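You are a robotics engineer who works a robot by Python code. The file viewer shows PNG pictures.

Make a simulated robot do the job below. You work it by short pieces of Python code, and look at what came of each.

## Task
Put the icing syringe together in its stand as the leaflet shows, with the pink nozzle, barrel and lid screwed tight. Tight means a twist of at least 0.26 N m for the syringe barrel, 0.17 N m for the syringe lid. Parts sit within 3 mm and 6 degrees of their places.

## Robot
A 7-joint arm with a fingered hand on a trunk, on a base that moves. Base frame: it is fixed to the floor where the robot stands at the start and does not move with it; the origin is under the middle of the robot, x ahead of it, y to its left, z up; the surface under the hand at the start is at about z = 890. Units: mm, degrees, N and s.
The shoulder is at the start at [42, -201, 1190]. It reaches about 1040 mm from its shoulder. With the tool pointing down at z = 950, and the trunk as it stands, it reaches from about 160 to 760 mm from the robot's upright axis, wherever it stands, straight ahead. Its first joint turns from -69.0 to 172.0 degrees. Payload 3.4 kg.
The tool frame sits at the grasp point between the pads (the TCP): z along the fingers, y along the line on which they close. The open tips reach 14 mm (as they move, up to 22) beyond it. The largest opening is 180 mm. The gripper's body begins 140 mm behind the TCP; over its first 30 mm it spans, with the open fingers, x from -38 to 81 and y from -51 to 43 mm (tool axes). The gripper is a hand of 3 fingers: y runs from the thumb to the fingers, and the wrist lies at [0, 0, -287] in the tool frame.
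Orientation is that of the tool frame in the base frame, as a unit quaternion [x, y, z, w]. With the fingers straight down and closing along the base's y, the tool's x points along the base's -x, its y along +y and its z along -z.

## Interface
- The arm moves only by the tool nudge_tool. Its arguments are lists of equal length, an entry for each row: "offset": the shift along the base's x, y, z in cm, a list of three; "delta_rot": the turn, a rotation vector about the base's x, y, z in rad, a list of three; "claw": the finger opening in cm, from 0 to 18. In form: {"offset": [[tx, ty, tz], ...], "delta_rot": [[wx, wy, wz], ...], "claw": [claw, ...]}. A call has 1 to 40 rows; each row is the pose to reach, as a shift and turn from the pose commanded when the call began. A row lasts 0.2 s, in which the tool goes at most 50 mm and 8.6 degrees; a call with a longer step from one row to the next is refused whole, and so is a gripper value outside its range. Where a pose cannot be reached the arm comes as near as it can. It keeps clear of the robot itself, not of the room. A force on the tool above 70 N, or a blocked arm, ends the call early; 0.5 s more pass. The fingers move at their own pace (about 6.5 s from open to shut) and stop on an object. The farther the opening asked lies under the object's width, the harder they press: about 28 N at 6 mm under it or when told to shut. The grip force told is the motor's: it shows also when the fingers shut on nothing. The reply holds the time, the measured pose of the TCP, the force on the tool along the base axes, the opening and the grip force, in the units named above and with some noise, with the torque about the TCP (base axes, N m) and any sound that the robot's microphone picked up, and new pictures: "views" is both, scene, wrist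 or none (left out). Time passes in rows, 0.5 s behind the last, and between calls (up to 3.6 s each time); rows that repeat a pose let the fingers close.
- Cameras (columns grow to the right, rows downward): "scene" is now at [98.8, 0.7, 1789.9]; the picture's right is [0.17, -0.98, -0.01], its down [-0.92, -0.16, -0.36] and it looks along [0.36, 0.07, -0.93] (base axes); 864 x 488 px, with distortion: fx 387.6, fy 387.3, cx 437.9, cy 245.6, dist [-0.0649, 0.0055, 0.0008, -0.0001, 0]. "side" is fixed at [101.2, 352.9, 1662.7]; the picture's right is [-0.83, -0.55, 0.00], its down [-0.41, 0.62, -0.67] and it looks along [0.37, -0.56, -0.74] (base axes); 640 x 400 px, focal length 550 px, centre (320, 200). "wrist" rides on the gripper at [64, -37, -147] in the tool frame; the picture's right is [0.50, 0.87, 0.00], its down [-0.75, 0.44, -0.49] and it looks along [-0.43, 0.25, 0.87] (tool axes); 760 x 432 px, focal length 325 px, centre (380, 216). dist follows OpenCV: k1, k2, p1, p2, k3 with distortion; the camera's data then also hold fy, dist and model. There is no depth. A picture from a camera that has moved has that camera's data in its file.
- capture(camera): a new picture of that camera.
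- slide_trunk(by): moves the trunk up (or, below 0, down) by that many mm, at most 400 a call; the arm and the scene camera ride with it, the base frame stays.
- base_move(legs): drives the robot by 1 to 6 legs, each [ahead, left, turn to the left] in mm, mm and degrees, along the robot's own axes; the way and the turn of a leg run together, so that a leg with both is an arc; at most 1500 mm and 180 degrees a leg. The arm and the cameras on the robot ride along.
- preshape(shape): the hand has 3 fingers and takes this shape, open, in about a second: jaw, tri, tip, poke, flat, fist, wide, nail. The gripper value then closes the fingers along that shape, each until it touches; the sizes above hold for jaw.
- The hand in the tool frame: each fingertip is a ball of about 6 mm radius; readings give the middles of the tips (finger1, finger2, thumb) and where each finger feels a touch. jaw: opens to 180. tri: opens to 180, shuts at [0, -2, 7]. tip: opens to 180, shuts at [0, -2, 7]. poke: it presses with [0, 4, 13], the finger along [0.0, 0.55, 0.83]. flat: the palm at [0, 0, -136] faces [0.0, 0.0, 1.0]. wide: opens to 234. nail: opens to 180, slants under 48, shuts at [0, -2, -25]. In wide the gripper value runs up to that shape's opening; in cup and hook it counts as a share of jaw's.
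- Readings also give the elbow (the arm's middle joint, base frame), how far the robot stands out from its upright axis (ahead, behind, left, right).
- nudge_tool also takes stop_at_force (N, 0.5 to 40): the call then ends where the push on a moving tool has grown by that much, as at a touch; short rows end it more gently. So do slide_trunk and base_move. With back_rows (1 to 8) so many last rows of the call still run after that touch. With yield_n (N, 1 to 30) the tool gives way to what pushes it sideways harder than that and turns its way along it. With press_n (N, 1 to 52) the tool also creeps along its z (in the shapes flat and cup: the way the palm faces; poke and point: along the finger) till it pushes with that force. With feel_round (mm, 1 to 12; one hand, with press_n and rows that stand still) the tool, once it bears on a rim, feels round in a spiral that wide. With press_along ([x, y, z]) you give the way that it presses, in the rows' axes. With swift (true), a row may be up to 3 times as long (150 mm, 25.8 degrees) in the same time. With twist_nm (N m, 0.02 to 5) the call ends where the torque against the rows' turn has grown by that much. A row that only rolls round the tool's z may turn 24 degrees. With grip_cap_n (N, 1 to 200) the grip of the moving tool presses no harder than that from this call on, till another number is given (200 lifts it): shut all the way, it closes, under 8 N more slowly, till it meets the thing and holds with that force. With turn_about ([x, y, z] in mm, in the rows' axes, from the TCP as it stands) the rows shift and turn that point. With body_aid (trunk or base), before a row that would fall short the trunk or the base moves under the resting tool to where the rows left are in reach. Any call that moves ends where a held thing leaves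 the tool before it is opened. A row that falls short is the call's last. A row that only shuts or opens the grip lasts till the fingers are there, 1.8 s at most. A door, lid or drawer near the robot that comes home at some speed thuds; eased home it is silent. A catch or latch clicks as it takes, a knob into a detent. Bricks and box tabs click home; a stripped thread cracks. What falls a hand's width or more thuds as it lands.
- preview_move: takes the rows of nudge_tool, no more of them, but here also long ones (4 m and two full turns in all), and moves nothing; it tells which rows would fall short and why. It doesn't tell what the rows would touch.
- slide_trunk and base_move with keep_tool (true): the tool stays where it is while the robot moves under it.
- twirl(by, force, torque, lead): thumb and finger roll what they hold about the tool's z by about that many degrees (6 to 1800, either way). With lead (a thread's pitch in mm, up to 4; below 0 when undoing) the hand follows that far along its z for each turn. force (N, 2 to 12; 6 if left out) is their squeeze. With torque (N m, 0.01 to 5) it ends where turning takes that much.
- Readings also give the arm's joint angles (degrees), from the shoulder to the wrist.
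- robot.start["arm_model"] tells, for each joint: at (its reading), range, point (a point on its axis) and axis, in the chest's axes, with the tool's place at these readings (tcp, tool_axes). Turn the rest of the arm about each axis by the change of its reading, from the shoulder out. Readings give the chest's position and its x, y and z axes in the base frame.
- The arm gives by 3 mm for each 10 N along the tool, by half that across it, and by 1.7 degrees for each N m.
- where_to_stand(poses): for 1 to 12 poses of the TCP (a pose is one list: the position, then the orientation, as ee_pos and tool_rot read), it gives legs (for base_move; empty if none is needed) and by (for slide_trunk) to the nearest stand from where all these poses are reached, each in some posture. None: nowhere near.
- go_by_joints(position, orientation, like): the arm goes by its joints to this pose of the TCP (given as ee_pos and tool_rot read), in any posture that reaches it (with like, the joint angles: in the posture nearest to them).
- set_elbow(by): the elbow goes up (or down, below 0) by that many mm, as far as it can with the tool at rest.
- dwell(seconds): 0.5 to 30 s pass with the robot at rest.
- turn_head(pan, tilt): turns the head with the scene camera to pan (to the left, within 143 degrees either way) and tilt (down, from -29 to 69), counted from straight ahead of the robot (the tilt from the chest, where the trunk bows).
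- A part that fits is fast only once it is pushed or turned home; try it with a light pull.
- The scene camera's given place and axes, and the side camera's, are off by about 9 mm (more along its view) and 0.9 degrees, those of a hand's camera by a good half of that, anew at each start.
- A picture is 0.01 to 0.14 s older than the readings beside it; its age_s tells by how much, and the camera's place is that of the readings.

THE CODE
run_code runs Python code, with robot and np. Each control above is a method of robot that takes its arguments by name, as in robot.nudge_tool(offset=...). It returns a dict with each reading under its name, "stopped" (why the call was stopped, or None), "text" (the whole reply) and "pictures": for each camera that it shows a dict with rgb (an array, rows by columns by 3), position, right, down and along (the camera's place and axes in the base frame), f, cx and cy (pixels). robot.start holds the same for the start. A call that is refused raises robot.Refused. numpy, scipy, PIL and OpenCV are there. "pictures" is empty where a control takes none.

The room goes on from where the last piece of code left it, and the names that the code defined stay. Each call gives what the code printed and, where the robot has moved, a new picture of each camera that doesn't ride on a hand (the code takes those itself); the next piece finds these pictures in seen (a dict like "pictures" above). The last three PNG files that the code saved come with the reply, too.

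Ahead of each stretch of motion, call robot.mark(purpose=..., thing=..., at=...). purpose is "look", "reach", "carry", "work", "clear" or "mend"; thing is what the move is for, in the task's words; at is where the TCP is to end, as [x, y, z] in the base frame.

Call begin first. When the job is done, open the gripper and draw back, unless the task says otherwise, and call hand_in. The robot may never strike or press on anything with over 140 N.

Request:
begin()

```text
The code runs in /workdir/runs/start0.
t: 0.0
ee_pos: [380.9, -361.1, 1143.7]
tool_rot: [0.0, 1.0, 0.001, 0.0]
ft_force: [0.1, 0.4, -1.3]
moment: [0.0, -0.02, -0.03]
width: 179.8
grip_force: 0.1
shape: jaw
fingertips: [[83.0, 48.8, 7.2], [-83.0, 48.0, 6.4], [0.0, -95.9, 8.1]]
joint angles: [7.0, 123.0, 11.0, 108.5, -54.7, 91.4, 111.5]
elbow: [64.4, -520.7, 1403.2]
trunk travel left (down, up): [-298.0, 245.0]
robot x, y, heading: [-2.8, -0.5, -0.0]
stands out: [474.0, 257.0, 239.0, 612.0]
chest position: [24.8, -7.4, 1190.5]
chest axes: [[0.9971, 0.0004, -0.076], [0.0, 1.0, 0.0054], [0.076, -0.0054, 0.9971]]
head pan, tilt: [9.9, 68.7]
at 0 s; pictures: scene, side
```

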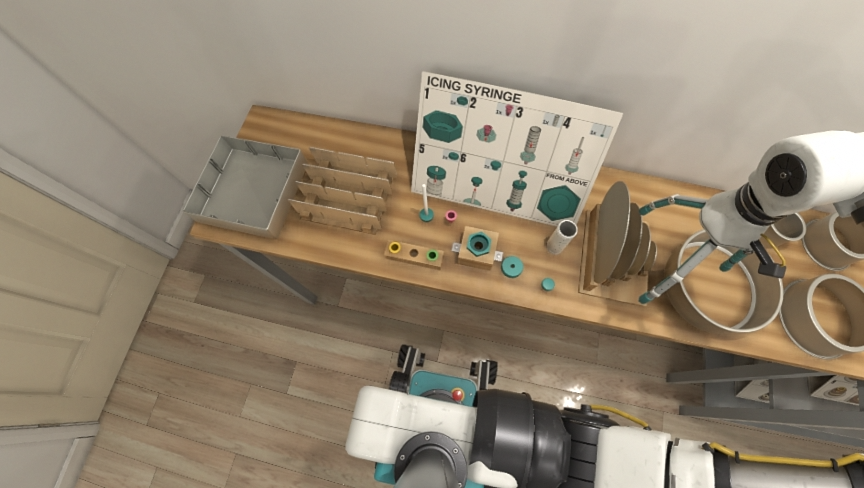

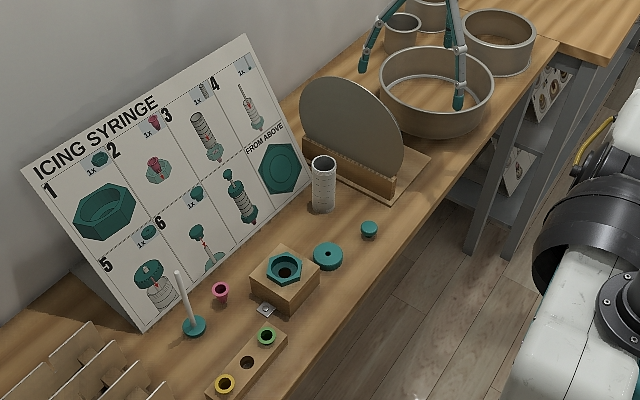

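```python
from PIL import Image
import cv2
print(robot.start.keys())
print(robot.start['arm_model'])
for k,p in robot.start['pictures'].items():
    print(k,{a:b for a,b in p.items() if a!='rgb'})
def crop(p,box,s,name):
    im=Image.fromarray(p['rgb']).crop(box); im=im.resize((int(im.width*s),int(im.height*s)),Image.LANCZOS); im.save(name)
P=robot.start['pictures']
crop(P['scene'],(400,60,640,240),5,'a.png')
crop(P['side'],(10,20,330,340),4,'b.png')
crop(P['side'],(160,140,400,400),4.5,'c.png')
```

```text
dict_keys(['stopped', 'text', 't', 'ee_pos', 'tool_rot', 'ft_force', 'moment', 'width', 'grip_force', 'shape', 'fingertips', 'joint angles', 'elbow', 'trunk travel left (down, up)', 'robot x, y, heading', 'stands out', 'chest position', 'chest axes', 'head pan, tilt', 'pictures', 'arm_model'])
{'at': [7.01, 123.0, 11.03, 108.52, -54.67, 91.41, 111.5], 'range': [[-66.0, 170.0], [-23.0, 147.0], [-147.0, 147.0], [2.0, 144.0], [-164.0, 164.0], [-115.0, 115.0], [-172.0, 172.0]], 'point': [[17.7, -119.6, 1.1], [17.6, -194.5, 1.5], [9.8, -291.0, 64.4], [22.2, -512.7, 220.3], [135.1, -495.5, 250.2], [334.7, -345.5, 270.1], [339.0, -346.1, 215.3]], 'axis': [[-0.0004, -1.0, 0.0054], [-0.9923, -0.0003, -0.124], [-0.0679, -0.8357, 0.545], [-0.2916, 0.5391, 0.7902], [0.9263, 0.3653, 0.0926], [-0.3634, 0.9309, -0.0374], [0.077, -0.01, -0.997]], 'slides': [False, False, False, False, False, False, False], 'tcp': [356.8, -348.4, -16.2], 'tool_axes': [[-0.997, 0.0014, -0.077], [0.0022, 0.9999, -0.0098], [0.077, -0.01, -0.997]]}
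scene {'position': array([9.8800e+01, 7.0000e-01, 1.7899e+03]), 'right': array([ 0.1724, -0.985 , -0.0057]), 'down': array([-0.9182, -0.1586, -0.3629]), 'along': array([ 0.3565,  0.0678, -0.9318]), 'f': 387.6, 'cx': 437.9, 'cy': 245.6, 'fy': 387.3, 'dist': array([-0.0649,  0.0055,  0.0008, -0.0001,  0.    ]), 'model': 'radial', 'age_s': 0.052}
wrist {'position': array([ 316.9, -398.4, 1290.9]), 'right': array([-4.998e-01,  8.661e-01,  8.000e-04]), 'down': array([0.7549, 0.4351, 0.4908]), 'along': array([ 0.4248,  0.2459, -0.8713]), 'f': 325.0, 'cx': 380.0, 'cy': 216.0, 'age_s': 0.033}
side {'position': array([ 101.2,  352.9, 1662.7]), 'right': array([-0.8326, -0.5538,  0.    ]), 'down': array([-0.41  ,  0.6164, -0.6723]), 'along': array([ 0.3723, -0.5598, -0.7403]), 'f': 549.5, 'cx': 320.0, 'cy': 200.0, 'age_s': 0.036}
at 0 s; pictures: a.png, b.png, c.png
```

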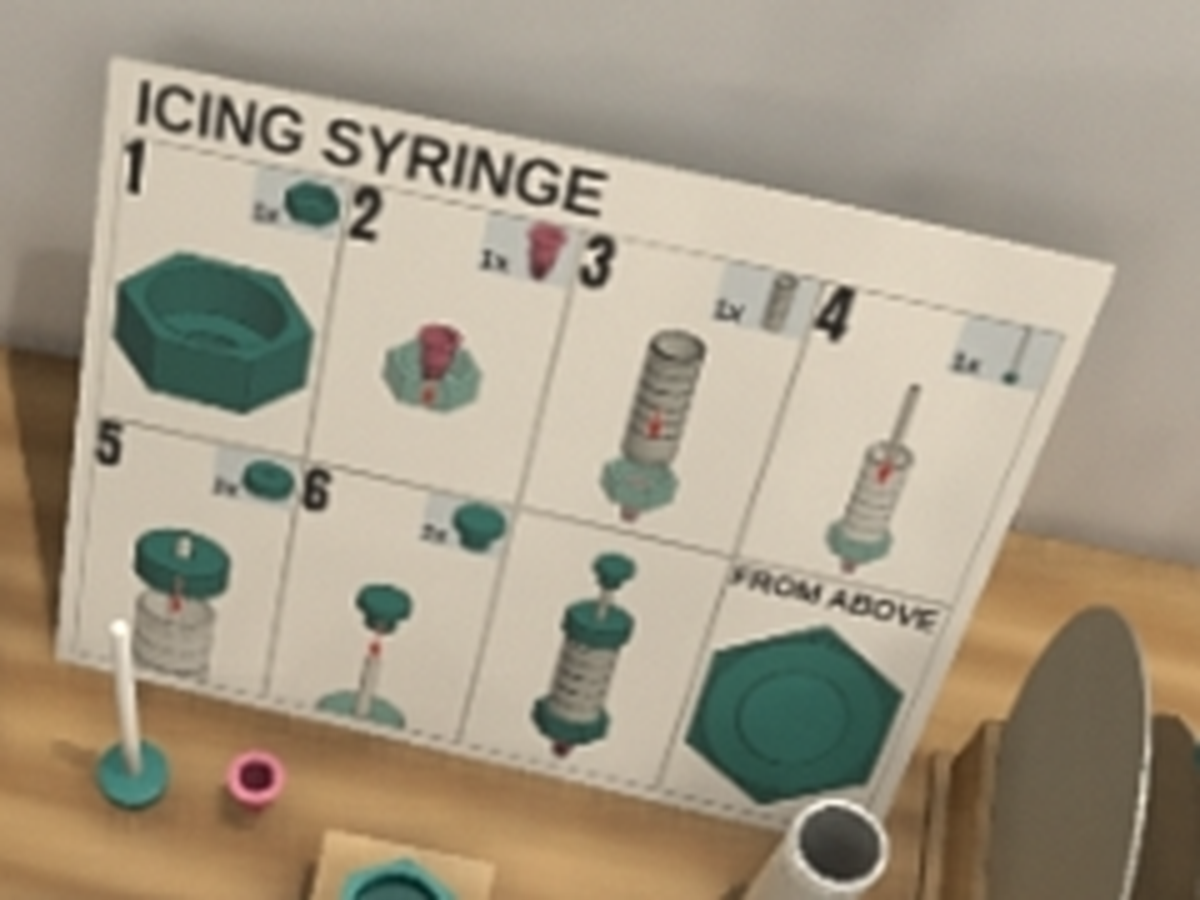

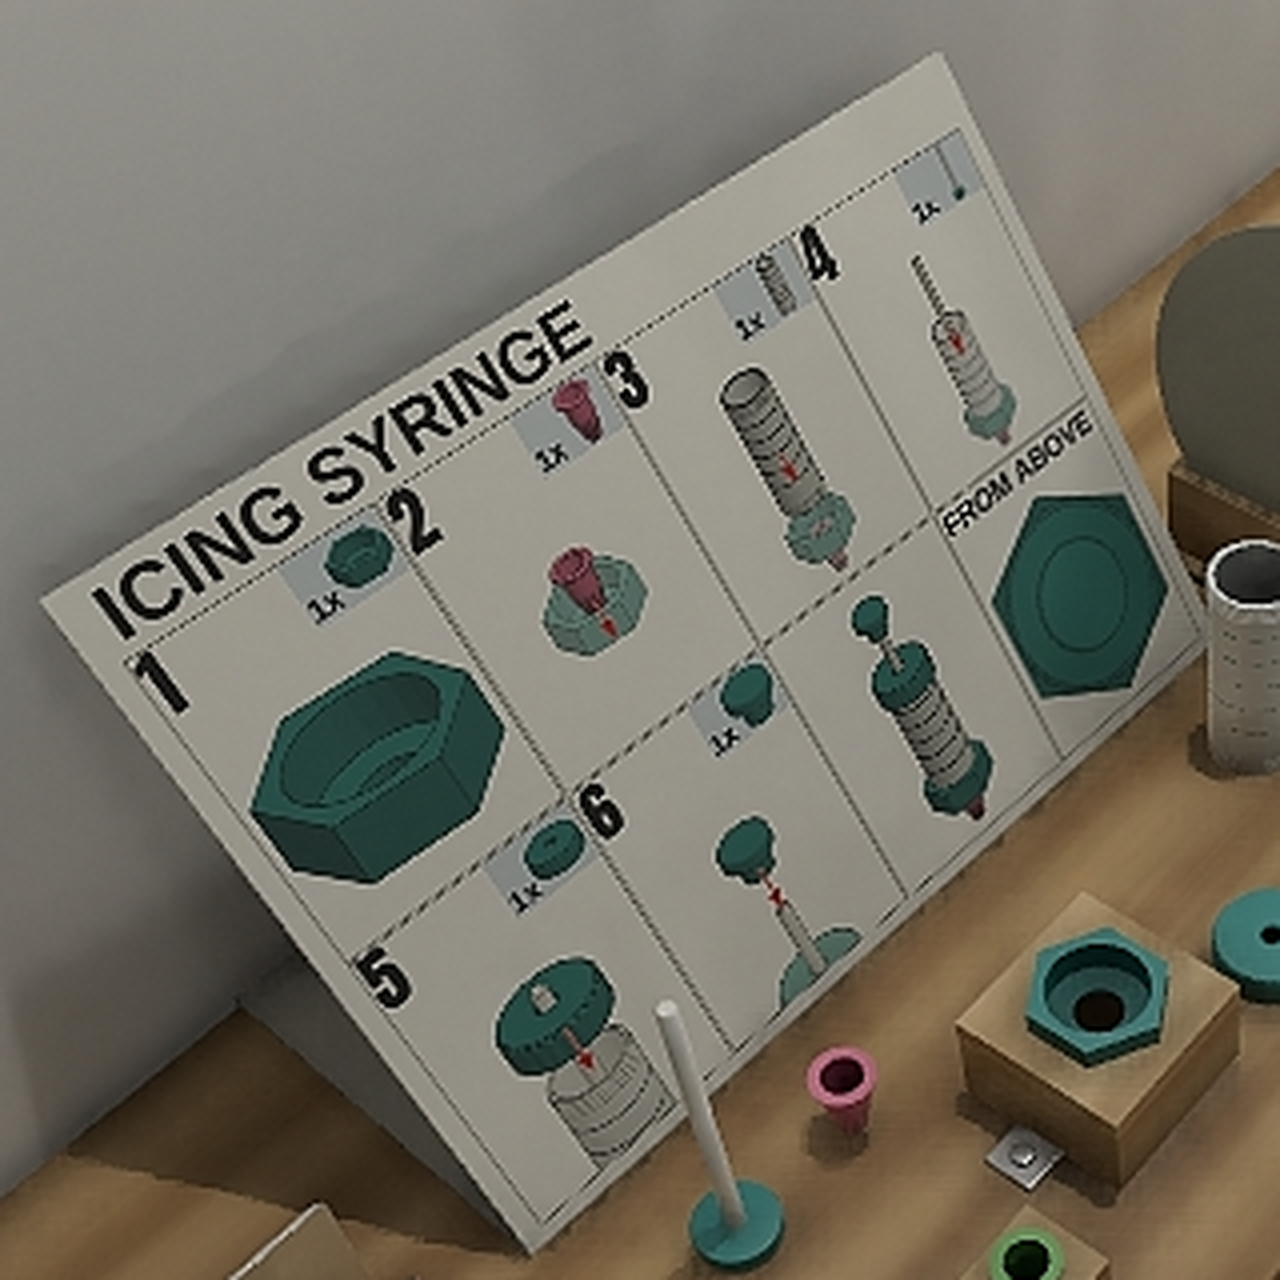

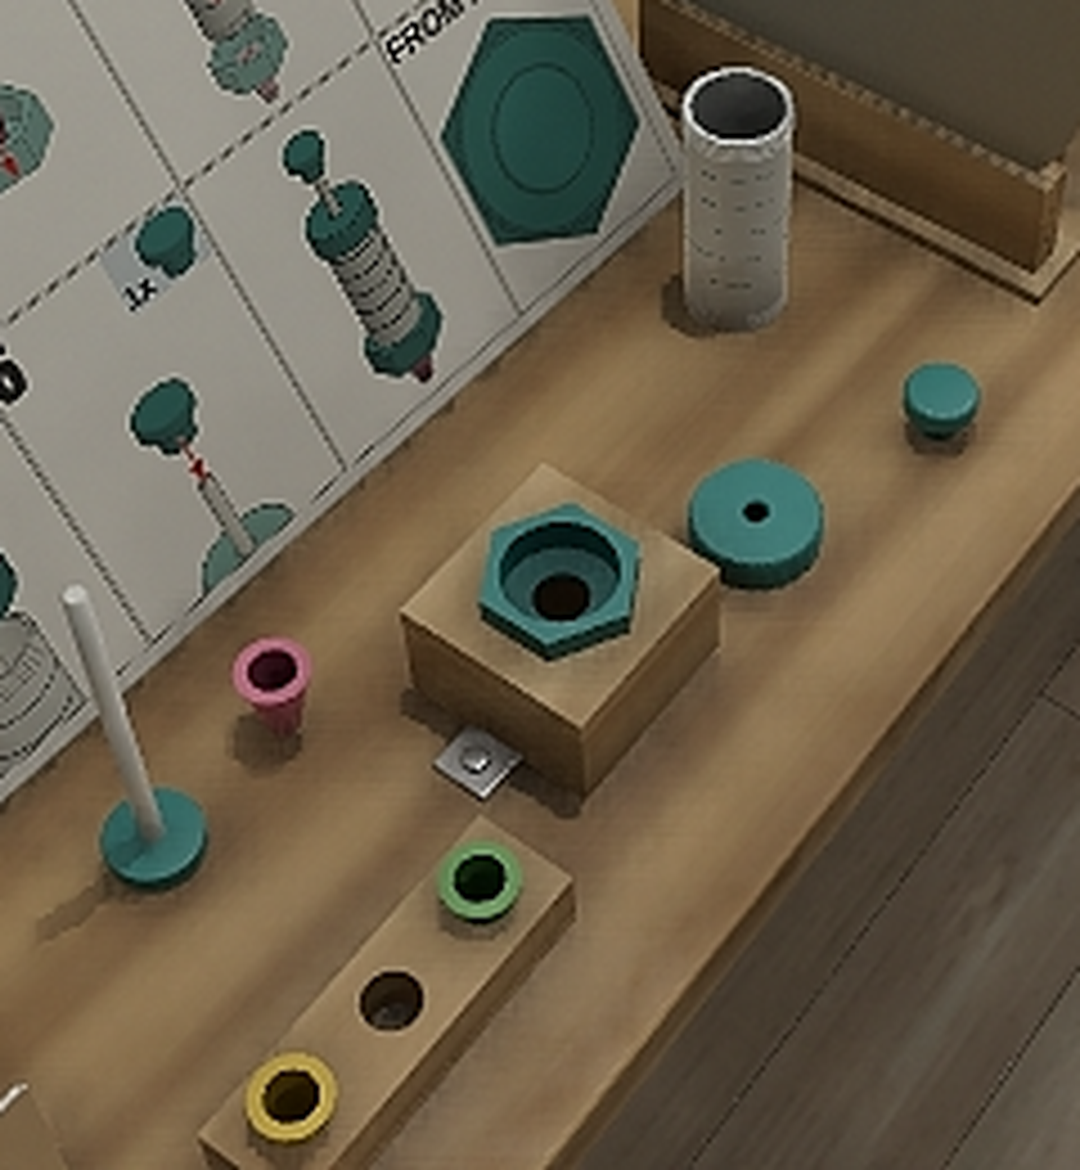

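```python
def cap(cam,n=1):
    ps=[robot.capture(camera=cam) for i in range(n)]
    p=dict(ps[-1]['pictures'][cam])
    p['rgb']=np.clip(np.mean([q['pictures'][cam]['rgb'].astype(float) for q in ps],0)+.5,0,255).astype(np.uint8)
    return p
r=robot.capture(camera='wrist'); print(r['text'])
S0=cap('scene',4); D0=cap('side',4); W0=cap('wrist',2)
print({a:b for a,b in S0.items() if a!='rgb'})
crop(S0,(380,170,600,310),6,'a.png')
crop(D0,(160,140,400,400),5,'b.png')
crop(W0,(0,0,760,432),1.6,'c.png')
```

```text
taken
{'position': array([9.8800e+01, 7.0000e-01, 1.7899e+03]), 'right': array([ 0.1724, -0.985 , -0.0057]), 'down': array([-0.9182, -0.1586, -0.3629]), 'along': array([ 0.3565,  0.0678, -0.9318]), 'f': 387.6, 'cx': 437.9, 'cy': 245.6, 'fy': 387.3, 'dist': array([-0.0649,  0.0055,  0.0008, -0.0001,  0.    ]), 'model': 'radial', 'age_s': 0.052}
at 0 s; pictures: a.png, b.png, c.png
```

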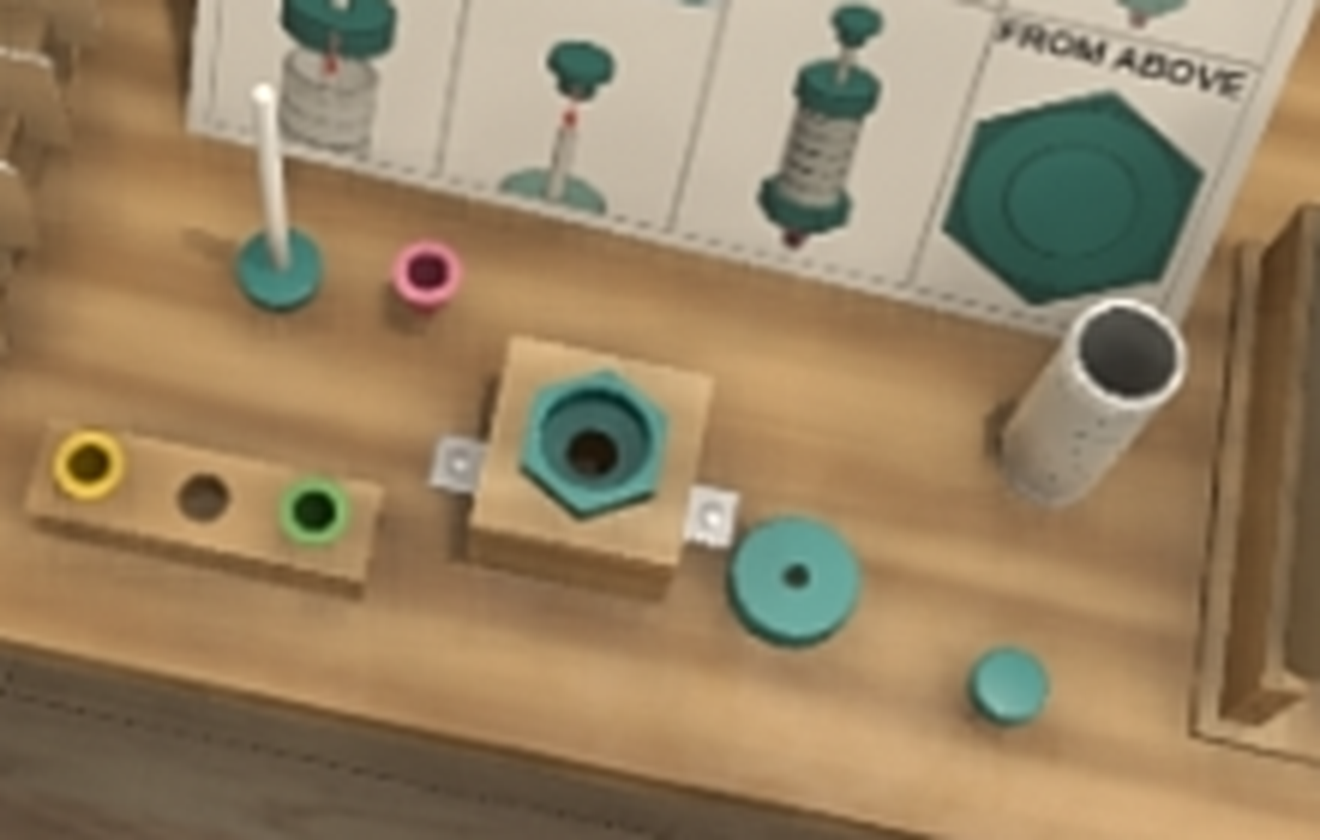

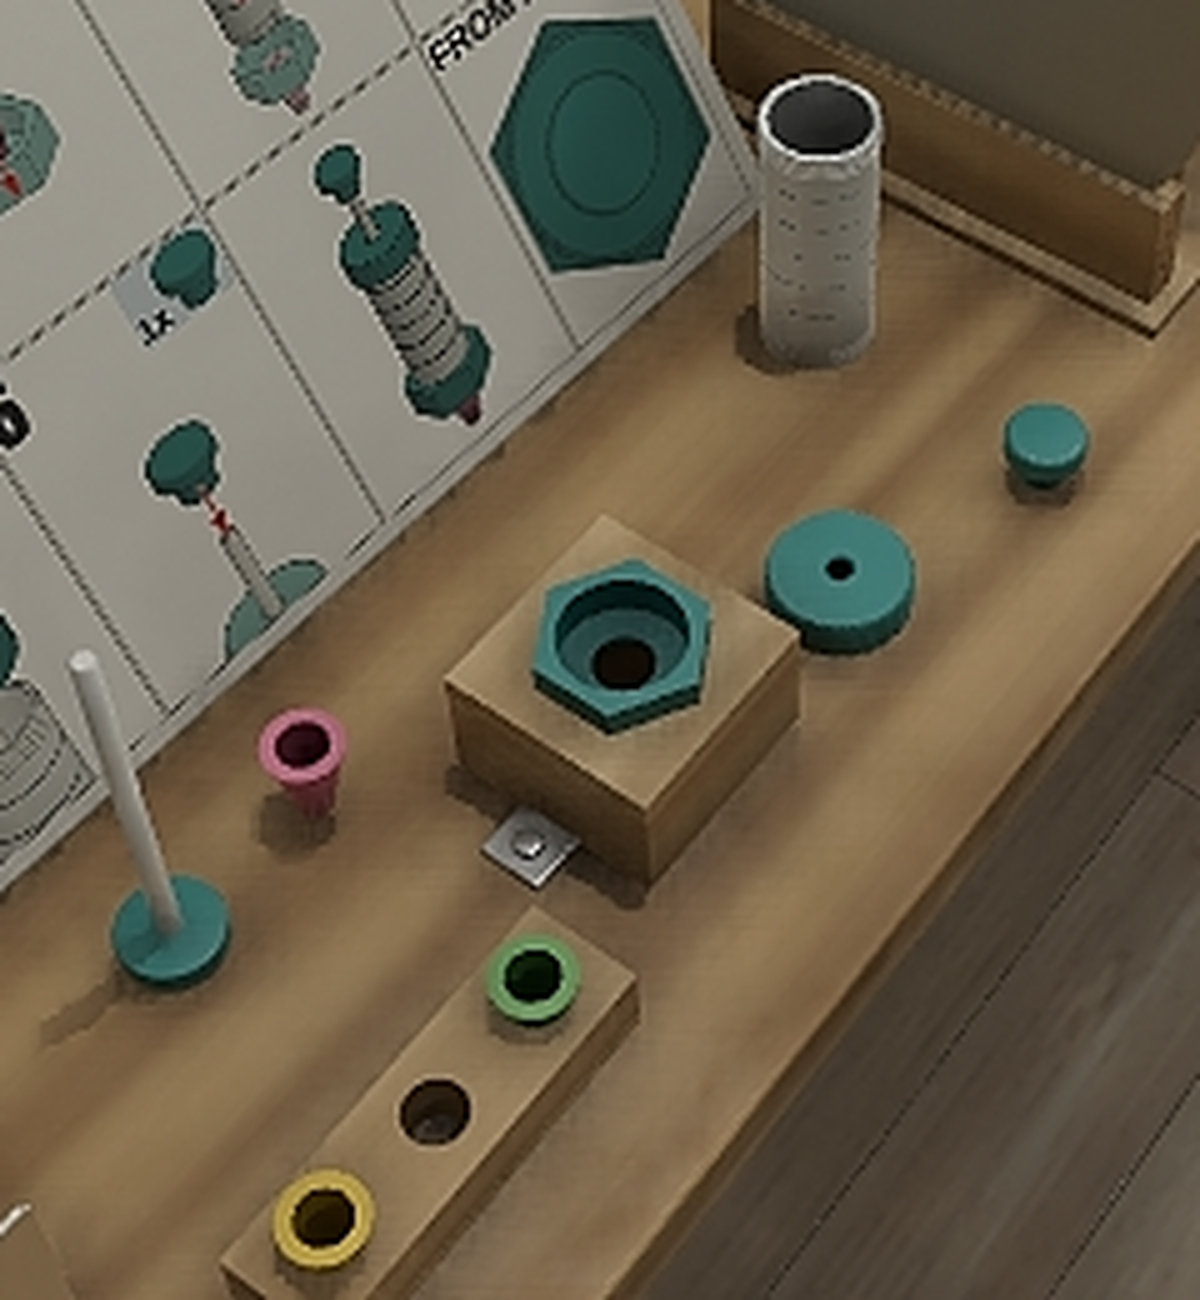

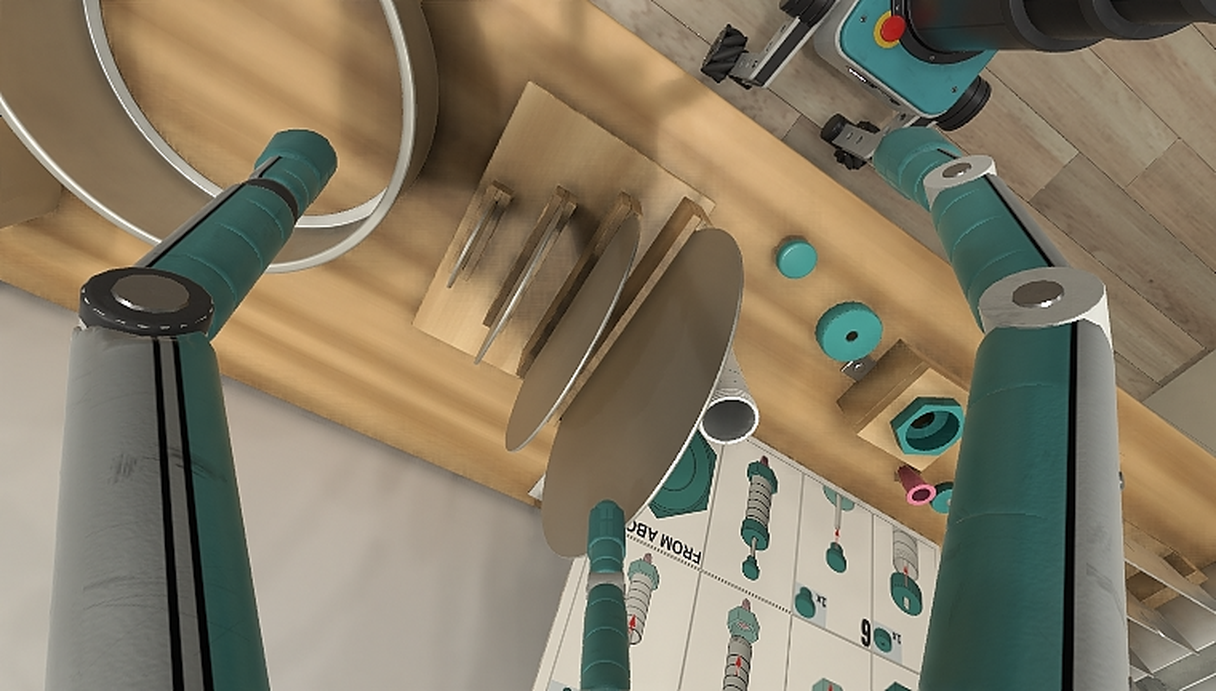

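```python
from scipy.spatial.transform import Rotation as Rot
from scipy.optimize import least_squares
np.set_printoptions(precision=2,suppress=True,linewidth=160)
def camR(p): return np.array([p['right'],p['down'],p['along']],float)
def proj(p,X,d=None):
    R=camR(p); c=np.array(p['position'],float)
    X=np.atleast_2d(np.array(X,float))
    Y=(X-c)@R.T
    if d is not None:
        Y=Rot.from_rotvec(d[3:]).inv().apply(Y-d[:3])
    x=Y[:,0]/Y[:,2]; y=Y[:,1]/Y[:,2]
    if 'dist' in p:
        k1,k2,p1,p2,k3=p['dist']; r2=x*x+y*y; k=1+k1*r2+k2*r2**2+k3*r2**3
        x,y=x*k+2*p1*x*y+p2*(r2+2*x*x), y*k+p1*(r2+2*y*y)+2*p2*x*y
    return np.stack([p['f']*x+p['cx'],p.get('fy',p['f'])*y+p['cy']],1)
sc=lambda u,v:(380+u/6,170+v/6); sd=lambda u,v:(160+u/5,140+v/5); wr=lambda u,v:(u/1.6,v/1.6)
F={'ring':(sc(595,440),sd(622,637),wr(930,424)),
'noz':(sc(427,272),sd(302,745),wr(921,493)),
'rod':(sc(262,95),sd(82,660),None),
'pis':(sc(280,266),sd(171,926),None),
'bar':(sc(1128,351),sd(820,118),wr(728,420)),
'lid':(sc(796,576),sd(840,568),wr(851,336)),
'knob':(sc(1010,684),sd(1046,435),wr(796,259)),
'bFL':(sc(513,337),sd(445,683),None),
'bFR':(sc(714,378),sd(604,514),wr(858,433)),
'bNR':(sc(678,564),sd(801,636),wr(929,367)),
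'bNL':(sc(470,526),sd(647,811),None),
'green':(sc(314,510),sd(533,975),None),
'yel':(sc(89,463),sd(324,1217),None),
'hole':(sc(203,497),sd(435,1111),None),
'scrL':(sc(459,464),sd(529,845),None),
'rack':(sc(1193,732),sd(1153,328),wr(716,203)),
}
names=list(F); cams=[S0,D0,W0]
def res(x):
    ds=x[:18].reshape(3,6); X=x[18:].reshape(-1,3); o=[]
    for n,Xi in zip(names,X):
        for c,d,uv in zip(cams,ds,F[n]):
            if uv is not None: o+=list((proj(c,Xi,d)[0]-uv)/0.5)
    for d,s in zip(ds,[1,1,.55]): o+=list(d[:3]/(s*np.array([5,5,8])))+list(d[3:]/(s*np.radians(.55)))
    return np.array(o)
x0=np.r_[np.zeros(18),np.tile([450,0,930],len(names))]
s=least_squares(res,x0,x_scale='jac'); print(s.cost); print(s.x[:18].reshape(3,6)*[1,1,1,57.3,57.3,57.3])
for n,X in zip(names,s.x[18:].reshape(-1,3)): print(n,X)
dS,dD,dW=s.x[:18].reshape(3,6)
def ray(p,uv,d=None):
    x=(uv[0]-p['cx'])/p['f']; y=(uv[1]-p['cy'])/p.get('fy',p['f'])
    if 'dist' in p:
        x,y=cv2.undistortPoints(np.array([[[x,y]]],float),np.eye(3),np.array(p['dist']))[0,0]
    v=np.array([x,y,1.]); o=np.zeros(3)
    if d is not None: v=Rot.from_rotvec(d[3:]).apply(v); o=d[:3]
    R=camR(p); return np.array(p['position'])+o@R, v@R
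def atz(p,uv,z,d=None):
    o,v=ray(p,uv,d); return o+v*(z-o[2])/v[2]
def tri(obs):
    A=np.zeros((3,3));b=np.zeros(3)
    for p,uv,d in obs:
        o,v=ray(p,uv,d); v/=np.linalg.norm(v); M=np.eye(3)-np.outer(v,v); A+=M;b+=M@o
    return np.linalg.solve(A,b)
print('leaflet TL',tri([(S0,(422.4,71.6),dS),(D0,(20.3,169.3),dD)]))
print('leaflet TR',tri([(S0,(623,113.2),dS),(D0,(245,33),dD)]))
print('leaflet BL',tri([(S0,(411.4,191.6),dS),(D0,(143,333),dD)]))
print('disc top',tri([(S0,(622,183),dS),(D0,(318,78),dD)]))
```

```text
13.46999644205523
[[-0.75  5.99  5.53 -0.79 -0.3  -0.57]
 [-1.44  1.85 -0.26 -0.22  0.06 -0.39]
 [-1.18  1.56 -2.51 -0.23 -0.06  0.37]]
ring [421.48 -29.66 949.65]
noz [490.69  47.83 929.01]
rod [ 492.53  111.23 1050.38]
pis [493.84 109.95 904.83]
bar [ 471.5  -213.85 1002.76]
lid [ 397.44 -116.47  908.89]
knob [ 367.08 -203.01  912.66]
bFL [463.85   9.13 938.57]
bFR [459.65 -70.16 943.09]
bNR [381.03 -66.88 941.79]
bNL [382.32  12.82 942.13]
green [379.81  73.05 936.11]
yel [382.77 162.71 935.82]
hole [381.47 117.89 923.89]
scrL [423.63  22.29 896.67]
rack [ 363.98 -278.15  900.94]
leaflet TL [ 699.8   151.08 1160.75]
leaflet TR [ 668.75 -266.01 1160.52]
leaflet BL [552.42 161.81 899.11]
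disc top [ 533.65 -284.06 1114.27]
at 0 s; pictures: none, as the robot has not moved
```

```python
from scipy.interpolate import PchipInterpolator
R0=Rot.from_quat([0,1,0,0])
def Ryaw(a): return Rot.from_euler('z',a,degrees=True)*R0
st=dict(p=np.array(robot.start['ee_pos'],float),yaw=0.,claw=18.,last=robot.start)
def yaw_of(q,near):
    M=(Rot.from_quat(q)*R0.inv()).as_matrix(); a=np.degrees(np.arctan2(M[1,0]-M[0,1],M[0,0]+M[1,1]))
    return a+360*np.round((near-a)/360)
def plan(wps,n,claw=None,ease=True):
    # wps: [x,y,z,yaw]; smooth path from commanded pose
    W=np.array([list(st['p'])+[st['yaw']]]+[list(w) for w in wps],float)
    d=np.sqrt((np.diff(W[:,:3],axis=0)**2).sum(1)+(np.diff(W[:,3])*2.)**2)+1e-6
    s=np.r_[0,np.cumsum(d)]; s/=s[-1]
    f=PchipInterpolator(s,W)
    t=(np.arange(n)+.5)/n
    v=np.minimum(1,np.minimum(t,1-t)/.25) if ease else np.ones(n)
    v=np.sin(v*np.pi/2); u=np.cumsum(v)/v.sum()
    Q=f(np.clip(u,0,1))
    c=st['claw'] if claw is None else claw
    rows=dict(offset=((Q[:,:3]-st['p'])/10).tolist(),delta_rot=[[0,0,float(np.radians(a-st['yaw']))] for a in Q[:,3]],claw=[float(c)]*n if np.isscalar(c) else list(map(float,c)))
    return rows,Q
def show(r,full=False):
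    if full: print(r['text']); return
    print('stopped:',r['stopped'])
    for k in r:
        if k not in ('stopped','text','pictures','elbow','trunk travel left (down, up)','robot x, y, heading','stands out','chest position','chest axes','head pan, tilt','shape'): print(' ',k,r[k])
log=[]
def run(rows,**kw):
    r=robot.nudge_tool(**rows,**kw); log.append((rows,kw,r))
    p=st['p']+np.array(rows['offset'][-1])*10; y=st['yaw']+np.degrees(rows['delta_rot'][-1][2])
    st['claw']=rows['claw'][-1]; st['last']=r
    if r['stopped'] is None and 'press_n' not in kw and 'yield_n' not in kw: st['p']=p; st['yaw']=y
    else:
        st['p']=np.array(r['ee_pos'],float); st['yaw']=yaw_of(r['tool_rot'],(y+st['yaw'])/2)
    return r
def go(wps,n,claw=None,ease=True,hold=0,**kw):
    rows,Q=plan(wps,n,claw,ease)
    for k in rows: rows[k]+= [rows[k][-1]]*hold
    r=run(rows,**kw); show(r); print('  cmd',st['p'],round(st['yaw'],1)); return r
# disc outline on plane y=-285
for uv in [(330,76),(350,80),(370,91),(390,113),(403,145),(310,82),(300,105)]:
    o,v=ray(D0,uv,dD); print(o+v*(-285-o[1])/v[1])
rows,Q=plan([[385,-310,1180,10],[410,-160,1180,65],[445,-30,1110,120]],22,5.0)
print(Q); print(robot.preview_move(**rows)['text'])
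print(robot.where_to_stand(poses=[[490,48,932]+list(Ryaw(120).as_quat()),[421,-30,1230]+list(Ryaw(120).as_quat()),[493,110,1030]+list(Ryaw(120).as_quat()),[367,-203,915]+list(Ryaw(180).as_quat())])['text'])
```

```text
[ 507.94 -285.   1125.95]
[ 469.6  -285.   1133.53]
[ 431.8  -285.   1127.73]
[ 392.43 -285.   1101.1 ]
[ 361.83 -285.   1047.75]
[ 548.23 -285.   1097.61]
[ 570.78 -285.   1038.25]
[[ 381.06 -358.42 1146.16    0.41]
 [ 381.55 -350.6  1153.68    1.67]
 [ 382.45 -338.23 1165.36    3.89]
 [ 383.81 -322.26 1176.79    7.17]
 [ 385.65 -303.85 1180.     11.55]
 [ 388.02 -284.27 1180.     17.18]
 [ 390.82 -264.38 1180.     23.78]
 [ 393.98 -244.35 1180.     31.1 ]
 [ 397.42 -224.37 1180.     38.88]
 [ 401.07 -204.61 1180.     46.87]
 [ 404.84 -185.25 1180.     54.8 ]
 [ 408.66 -166.46 1180.     62.43]
 [ 412.51 -148.3  1179.27   69.64]
 [ 416.57 -130.47 1175.49   76.82]
 [ 420.84 -112.94 1168.9    84.  ]
 [ 425.3   -95.73 1159.97   91.18]
 [ 429.96  -78.84 1149.17   98.36]
 [ 434.59  -62.95 1137.47  105.25]
 [ 438.77  -49.28 1126.48  111.29]
 [ 442.11  -38.8  1117.63  115.99]
 [ 444.26  -32.24 1111.95  118.98]
 [ 445.    -30.   1110.    120.  ]]
would fall short: row 20, 21, 22 (row 20: joint 2 at its end (1 is at the shoulder); short by 13.0 mm and 4.0 degrees; another posture of the arm reaches the last pose; with body_aid the robot looks for a place from which the rows are in reach)
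fingertips at the last pose, as now bent (base frame): [[444.0, -124.0, 1103.0], [361.0, 20.0, 1103.0], [527.0, 19.0, 1103.0]]
legs: []
by: 0.0
at 0 s; pictures: scene, side
```

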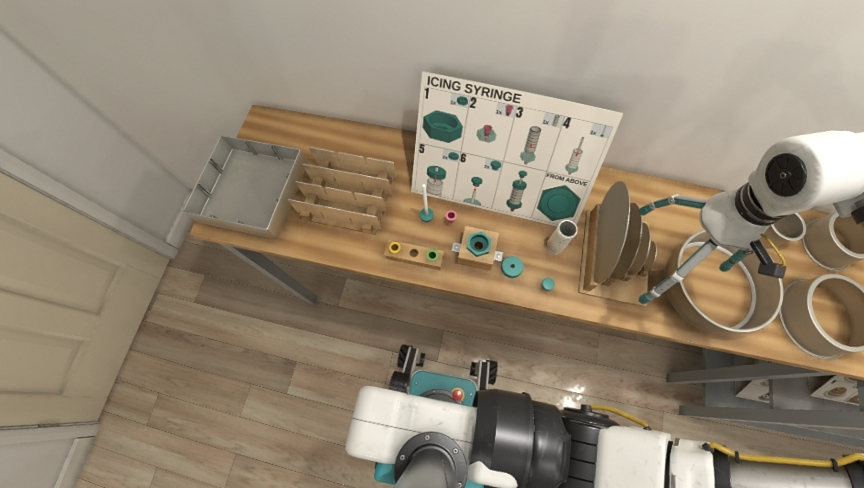

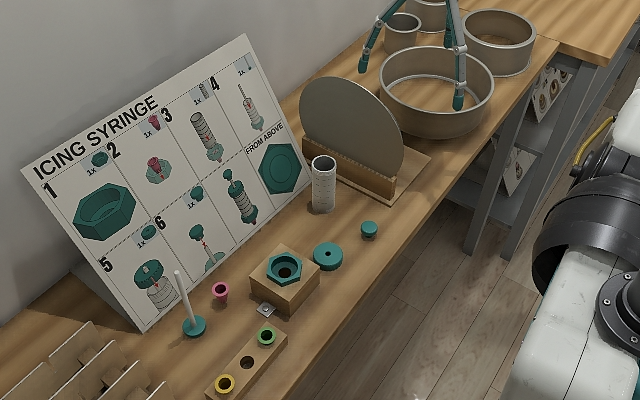

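```python
AM=robot.start['arm_model']; q0=np.array(AM['at']); lim=np.array(AM['range']); PT=np.array(AM['point']); AX=np.array(AM['axis']); AX/=np.linalg.norm(AX,axis=1)[:,None]
def rod_(a,t):
    K=np.array([[0,-a[2],a[1]],[a[2],0,-a[0]],[-a[1],a[0],0]]); return np.eye(3)+np.sin(t)*K+(1-np.cos(t))*K@K
def fk(q):
    R=np.eye(3);t=np.zeros(3);pts=[];axs=[]
    for i in range(7):
        pts.append(R@PT[i]+t); axs.append(R@AX[i])
        Ri=rod_(AX[i],np.radians(q[i]-q0[i])); t=t+R@(PT[i]-Ri@PT[i]); R=R@Ri
    return R@np.array(AM['tcp'])+t, R@np.array(AM['tool_axes']).T, np.array(pts), np.array(axs)
CA=np.array(robot.start['chest axes']); CP=np.array(robot.start['chest position'])
def ik(p,yaw,q,cp,ca=CA,it=40,null=0.):
    pc=ca@(np.array(p)-cp); Rc=ca@Ryaw(yaw).as_matrix(); q=q.copy()
    for k in range(it):
        x,R,pts,axs=fk(q); e=np.r_[(pc-x)/300,Rot.from_matrix(Rc@R.T).as_rotvec()]
        J=np.r_[np.cross(axs,x-pts).T/300,axs.T]; Ji=J.T@np.linalg.inv(J@J.T+1e-4*np.eye(6))
        u=(q-lim.mean(1))/(np.diff(lim)[:,0]/2); u[6]=0
        dq=Ji@e+null*(np.eye(7)-Ji@J)@(-u**5)
        q=np.clip(q+np.degrees(np.clip(dq,-.2,.2)),lim[:,0],lim[:,1])
    return q,np.linalg.norm(e[:3])*300,ca.T@pts[3]+cp
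poses=[(445,-30,1110),(490,48,932),(421,-30,965),(471,-214,1000),(421,-30,1040),(493,110,1030),(421,-30,1210),(397,-116,905),(367,-203,915)]
for dx,dy,dz in [(0,0,0),(0,0,150),(0,220,0),(0,220,150),(0,300,0),(0,300,120)]:
    print(dx,dy,dz); q=q0.copy()
    for p in poses:
        q,e,el=ik(p,60,q,CP+[dx,dy,dz]); print('  ',p,q.round(),round(e,1),el.round())
```

```text
0 0 0
   (445, -30, 1110) [-45. 147.  68. 100. -55.  85.  92.] 20.4 [ 305. -387. 1404.]
   (490, 48, 932) [-66. 147.  73.  95. -75.  77. 102.] 110.7 [ 365. -386. 1295.]
   (421, -30, 965) [-66. 147.  76. 111. -75.  81. 106.] 5.3 [ 365. -385. 1298.]
   (471, -214, 1000) [-62. 124.  74. 107. -76.  90.  79.] 0.0 [ 265. -505. 1279.]
   (421, -30, 1040) [-59. 147.  79. 108. -68.  87. 103.] 4.4 [ 350. -385. 1335.]
   (493, 110, 1030) [-66. 147.  83.  88. -72.  88. 104.] 164.7 [ 364. -385. 1301.]
   (421, -30, 1210) [-49. 147.  88.  93. -57. 103.  97.] 24.3 [ 316. -385. 1392.]
   (397, -116, 905) [-66. 135.  67. 121. -82.  76. 102.] 0.0 [ 322. -454. 1277.]
   (367, -203, 915) [-61. 118.  64. 128. -84.  80.  92.] 0.0 [ 235. -529. 1261.]
0 0 150
   (445, -30, 1110) [-60. 147.  67. 107. -71.  75. 100.] 17.3 [ 353. -387. 1476.]
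   (490, 48, 932) [-66. 147.  58.  96. -80.  59. 104.] 176.3 [ 366. -389. 1438.]
   (421, -30, 965) [-66. 147.  57. 110. -84.  61. 109.] 60.8 [ 366. -389. 1437.]
   (471, -214, 1000) [-62. 128.  51. 108. -82.  67.  80.] 0.0 [ 288. -488. 1424.]
   (421, -30, 1040) [-66. 147.  66. 112. -80.  71. 107.] 24.0 [ 366. -387. 1442.]
   (493, 110, 1030) [-66. 147.  69.  93. -76.  71. 106.] 191.4 [ 366. -386. 1444.]
   (421, -30, 1210) [-56. 147.  77. 107. -65.  86. 101.] 6.0 [ 340. -385. 1504.]
   (397, -116, 905) [-66. 147.  42. 115. -91.  49. 107.] 14.6 [ 365. -393. 1430.]
   (367, -203, 915) [-60. 134.  34. 123. -95.  50. 100.] 0.0 [ 307. -467. 1435.]
0 220 0
   (445, -30, 1110) [-23. 129.  38. 106. -56.  86.  66.] 0.0 [ 180. -271. 1406.]
   (490, 48, 932) [-45. 141.  39. 106. -64.  62.  76.] 0.0 [ 295. -210. 1371.]
   (421, -30, 965) [-31. 125.  32. 118. -69.  70.  73.] 0.0 [ 201. -288. 1364.]
   (471, -214, 1000) [-22. 112.  23.  96. -71.  84.  44.] 0.0 [ 136. -335. 1315.]
   (421, -30, 1040) [-22. 127.  30. 115. -60.  76.  69.] 0.0 [ 175. -280. 1397.]
   (493, 110, 1030) [-40. 147.  46. 102. -55.  71.  78.] 0.6 [ 293. -172. 1413.]
   (421, -30, 1210) [-17. 130.  44.  99. -51.  98.  65.] 0.0 [ 159. -264. 1427.]
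   (397, -116, 905) [-29. 108.  24. 118. -81.  74.  66.] 0.0 [ 138. -344. 1283.]
   (367, -203, 915) [ -6.  78.  22. 116. -97. 105.  51.] 0.0 [  59. -360. 1115.]
0 220 150
   (445, -30, 1110) [-32. 129.  29. 114. -66.  66.  70.] 0.0 [ 216. -271. 1529.]
   (490, 48, 932) [-60. 147.  32. 103. -72.  46.  81.] 0.0 [ 353. -177. 1460.]
   (421, -30, 965) [-47. 133.  23. 116. -79.  48.  79.] 0.0 [ 273. -255. 1486.]
   (471, -214, 1000) [-35. 115.  14.  97. -72.  61.  45.] 0.0 [ 174. -328. 1450.]
   (421, -30, 1040) [-35. 132.  21. 118. -70.  54.  74.] 0.0 [ 234. -260. 1527.]
   (493, 110, 1030) [-57. 147.  47. 104. -70.  60.  86.] 1.2 [ 347. -172. 1483.]
   (421, -30, 1210) [-30. 122.  45. 113. -64.  86.  73.] 0.0 [ 185. -298. 1510.]
   (397, -116, 905) [-56. 113.  29. 113. -92.  55.  70.] 0.0 [ 199. -330. 1397.]
   (367, -203, 915) [-38.  91.  20. 111. -98.  69.  54.] 0.0 [  79. -366. 1334.]
0 300 0
   (445, -30, 1110) [-21. 118.  39. 102. -63.  94.  58.] 0.0 [ 152. -231. 1360.]
   (490, 48, 932) [-45. 129.  39. 105. -70.  69.  69.] 0.0 [ 252. -190. 1339.]
   (421, -30, 965) [-29. 111.  32. 114. -75.  80.  64.] 0.0 [ 149. -255. 1303.]
   (471, -214, 1000) [-23. 105.  27.  87. -77.  90.  33.] 0.0 [ 119. -270. 1277.]
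   (421, -30, 1040) [-20. 114.  31. 111. -68.  87.  62.] 0.0 [ 137. -247. 1335.]
   (493, 110, 1030) [-37. 138.  41. 103. -58.  74.  71.] 0.0 [ 257. -146. 1399.]
   (421, -30, 1210) [-12. 123.  39.  96. -56. 103.  56.] 0.0 [ 130. -214. 1399.]
   (397, -116, 905) [-14.  94.  15. 112. -87.  86.  53.] 0.0 [  84. -285. 1216.]
   (367, -203, 915) [ -11.   71.   34.  107. -104.  112.   36.] 0.0 [  40. -271. 1077.]
0 300 120
   (445, -30, 1110) [-26. 117.  29. 109. -70.  79.  60.] 0.0 [ 161. -239. 1457.]
   (490, 48, 932) [-55. 134.  32. 103. -74.  53.  71.] 0.0 [ 297. -168. 1428.]
   (421, -30, 965) [-39. 117.  21. 114. -81.  60.  66.] 0.0 [ 189. -240. 1424.]
   (471, -214, 1000) [-30. 106.  16.  89. -75.  72.  33.] 0.0 [ 134. -268. 1390.]
   (421, -30, 1040) [-27. 116.  21. 115. -75.  69.  63.] 0.0 [ 160. -244. 1444.]
   (493, 110, 1030) [-46. 140.  35. 106. -64.  59.  74.] 0.0 [ 295. -133. 1489.]
   (421, -30, 1210) [-13. 118.  28. 108. -62.  89.  59.] 0.0 [ 127. -234. 1488.]
   (397, -116, 905) [-34. 105.  10. 109. -87.  59.  54.] 0.0 [ 131. -273. 1372.]
   (367, -203, 915) [ -0. 106. -28. 104. -80.  56.  38.] 0.0 [  78. -276. 1398.]
at 0 s; pictures: none, as the robot has not moved
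```

```python
robot.mark(purpose='reach',thing='pink nozzle',at=[491,48,933])
r=go([[385,-355,1180,0]],5,claw=6.0)
r=robot.base_move(legs=[[0,280,0]]); print(r['text'])
st['p']=np.array(r['ee_pos']); st['yaw']=yaw_of(r['tool_rot'],0); st['last']=r
W1=cap('wrist'); rW1=r; crop(W1,(0,0,760,432),1.6,'a.png')
```

```text
stopped: None
  t 2.5
  ee_pos [383.5, -355.1, 1180.9]
  tool_rot [0.0, 1.0, 0.001, -0.001]
  ft_force [0.0, 0.1, -0.3]
  moment [0.02, 0.05, 0.0]
  width 59.4
  grip_force 0.2
  fingertips [[31.2, 18.5, 7.1], [-31.3, 18.1, 7.0], [0.0, -36.1, 7.4]]
  joint angles [6.6, 126.5, 13.5, 104.7, -50.9, 94.0, 109.9]
  joints allow a turn about the tool's z of [80.0, -290.0]
  cmd [ 385. -355. 1180.] 0.0
t: 5.1
ee_pos: [385.2, -74.9, 1180.6]
tool_rot: [-0.001, 1.0, 0.001, -0.001]
ft_force: [0.1, 0.0, 0.7]
moment: [-0.03, 0.0, -0.02]
width: 59.6
grip_force: 0.0
shape: jaw
fingertips: [[31.2, 18.5, 7.1], [-31.3, 18.1, 7.0], [0.0, -36.1, 7.4]]
joint angles: [6.6, 126.5, 13.5, 104.7, -50.9, 94.0, 109.9]
elbow: [63.7, -226.3, 1424.2]
trunk travel left (down, up): [-298.0, 245.0]
robot x, y, heading: [0.3, 277.2, 0.6]
stands out: [456.0, 262.0, 258.0, 596.0]
chest position: [24.6, 272.3, 1191.1]
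chest axes: [[0.9971, 0.0034, -0.076], [-0.003, 1.0, 0.0051], [0.076, -0.0048, 0.9971]]
head pan, tilt: [9.9, 68.7]
at 5 s; pictures: scene, side, a.png
```

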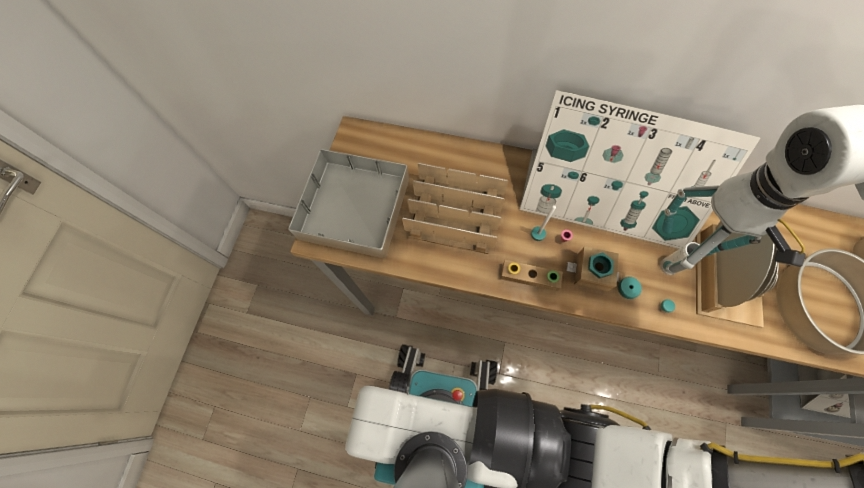

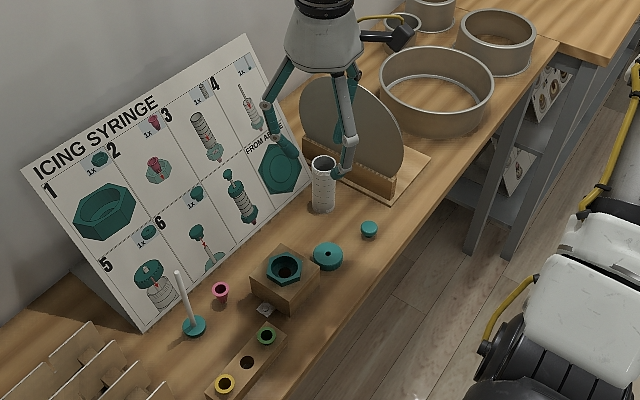

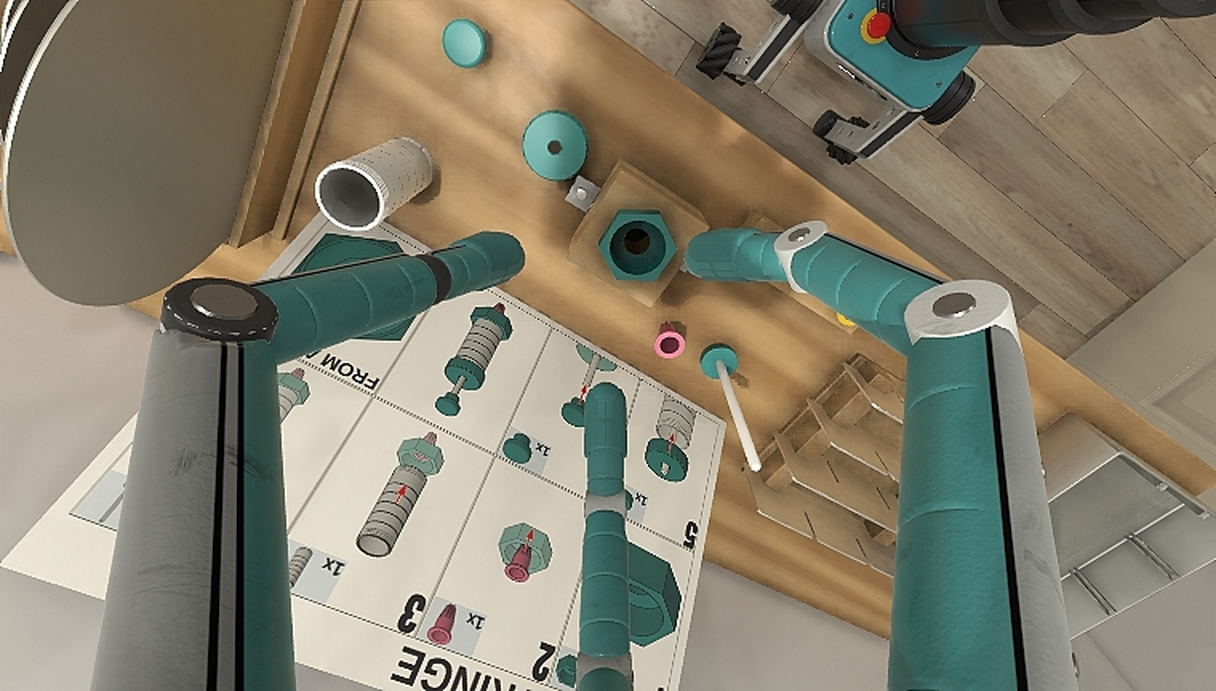

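```python
S1=seen['scene']; D1=seen['side']
st['p']=np.array([385.3,-75.,1180.]); st['yaw']=0.15
rows,Q=plan([[460,15,1090,0],[490,47,985,0]],12,5.0); print(robot.preview_move(**rows)['text'])
r=go([[460,15,1090,0],[490,47,985,0]],12,5.0)
W2=cap('wrist'); rW2=r; crop(W2,(0,0,760,432),1.6,'a.png'); crop(W2,(280,80,480,280),5,'b.png')
print(W2['position'],camR(W2))
```

```text
every row is in reach
fingertips at the last pose, as now bent (base frame): [[459.0, 65.0, 978.0], [521.0, 65.0, 978.0], [489.0, 11.0, 978.0]]
stopped: None
  t 8.1
  ee_pos [490.0, 46.2, 987.3]
  tool_rot [-0.001, 1.0, 0.001, -0.001]
  ft_force [-0.2, -0.4, 0.2]
  moment [0.02, -0.01, -0.01]
  width 50.2
  grip_force 0.0
  fingertips [[27.6, 16.5, 6.8], [-27.6, 16.2, 7.1], [0.1, -30.3, 6.7]]
  joint angles [-33.8, 136.1, 31.0, 105.7, -58.8, 67.0, 126.4]
  joints allow a turn about the tool's z of [50.0, -300.0]
  cmd [490.  47. 985.] 0.0
[ 426.9    8.5 1134.9] [[-0.5   0.87  0.  ]
 [ 0.76  0.44  0.49]
 [ 0.42  0.25 -0.87]]
at 8 s; pictures: scene, side, a.png, b.png
```

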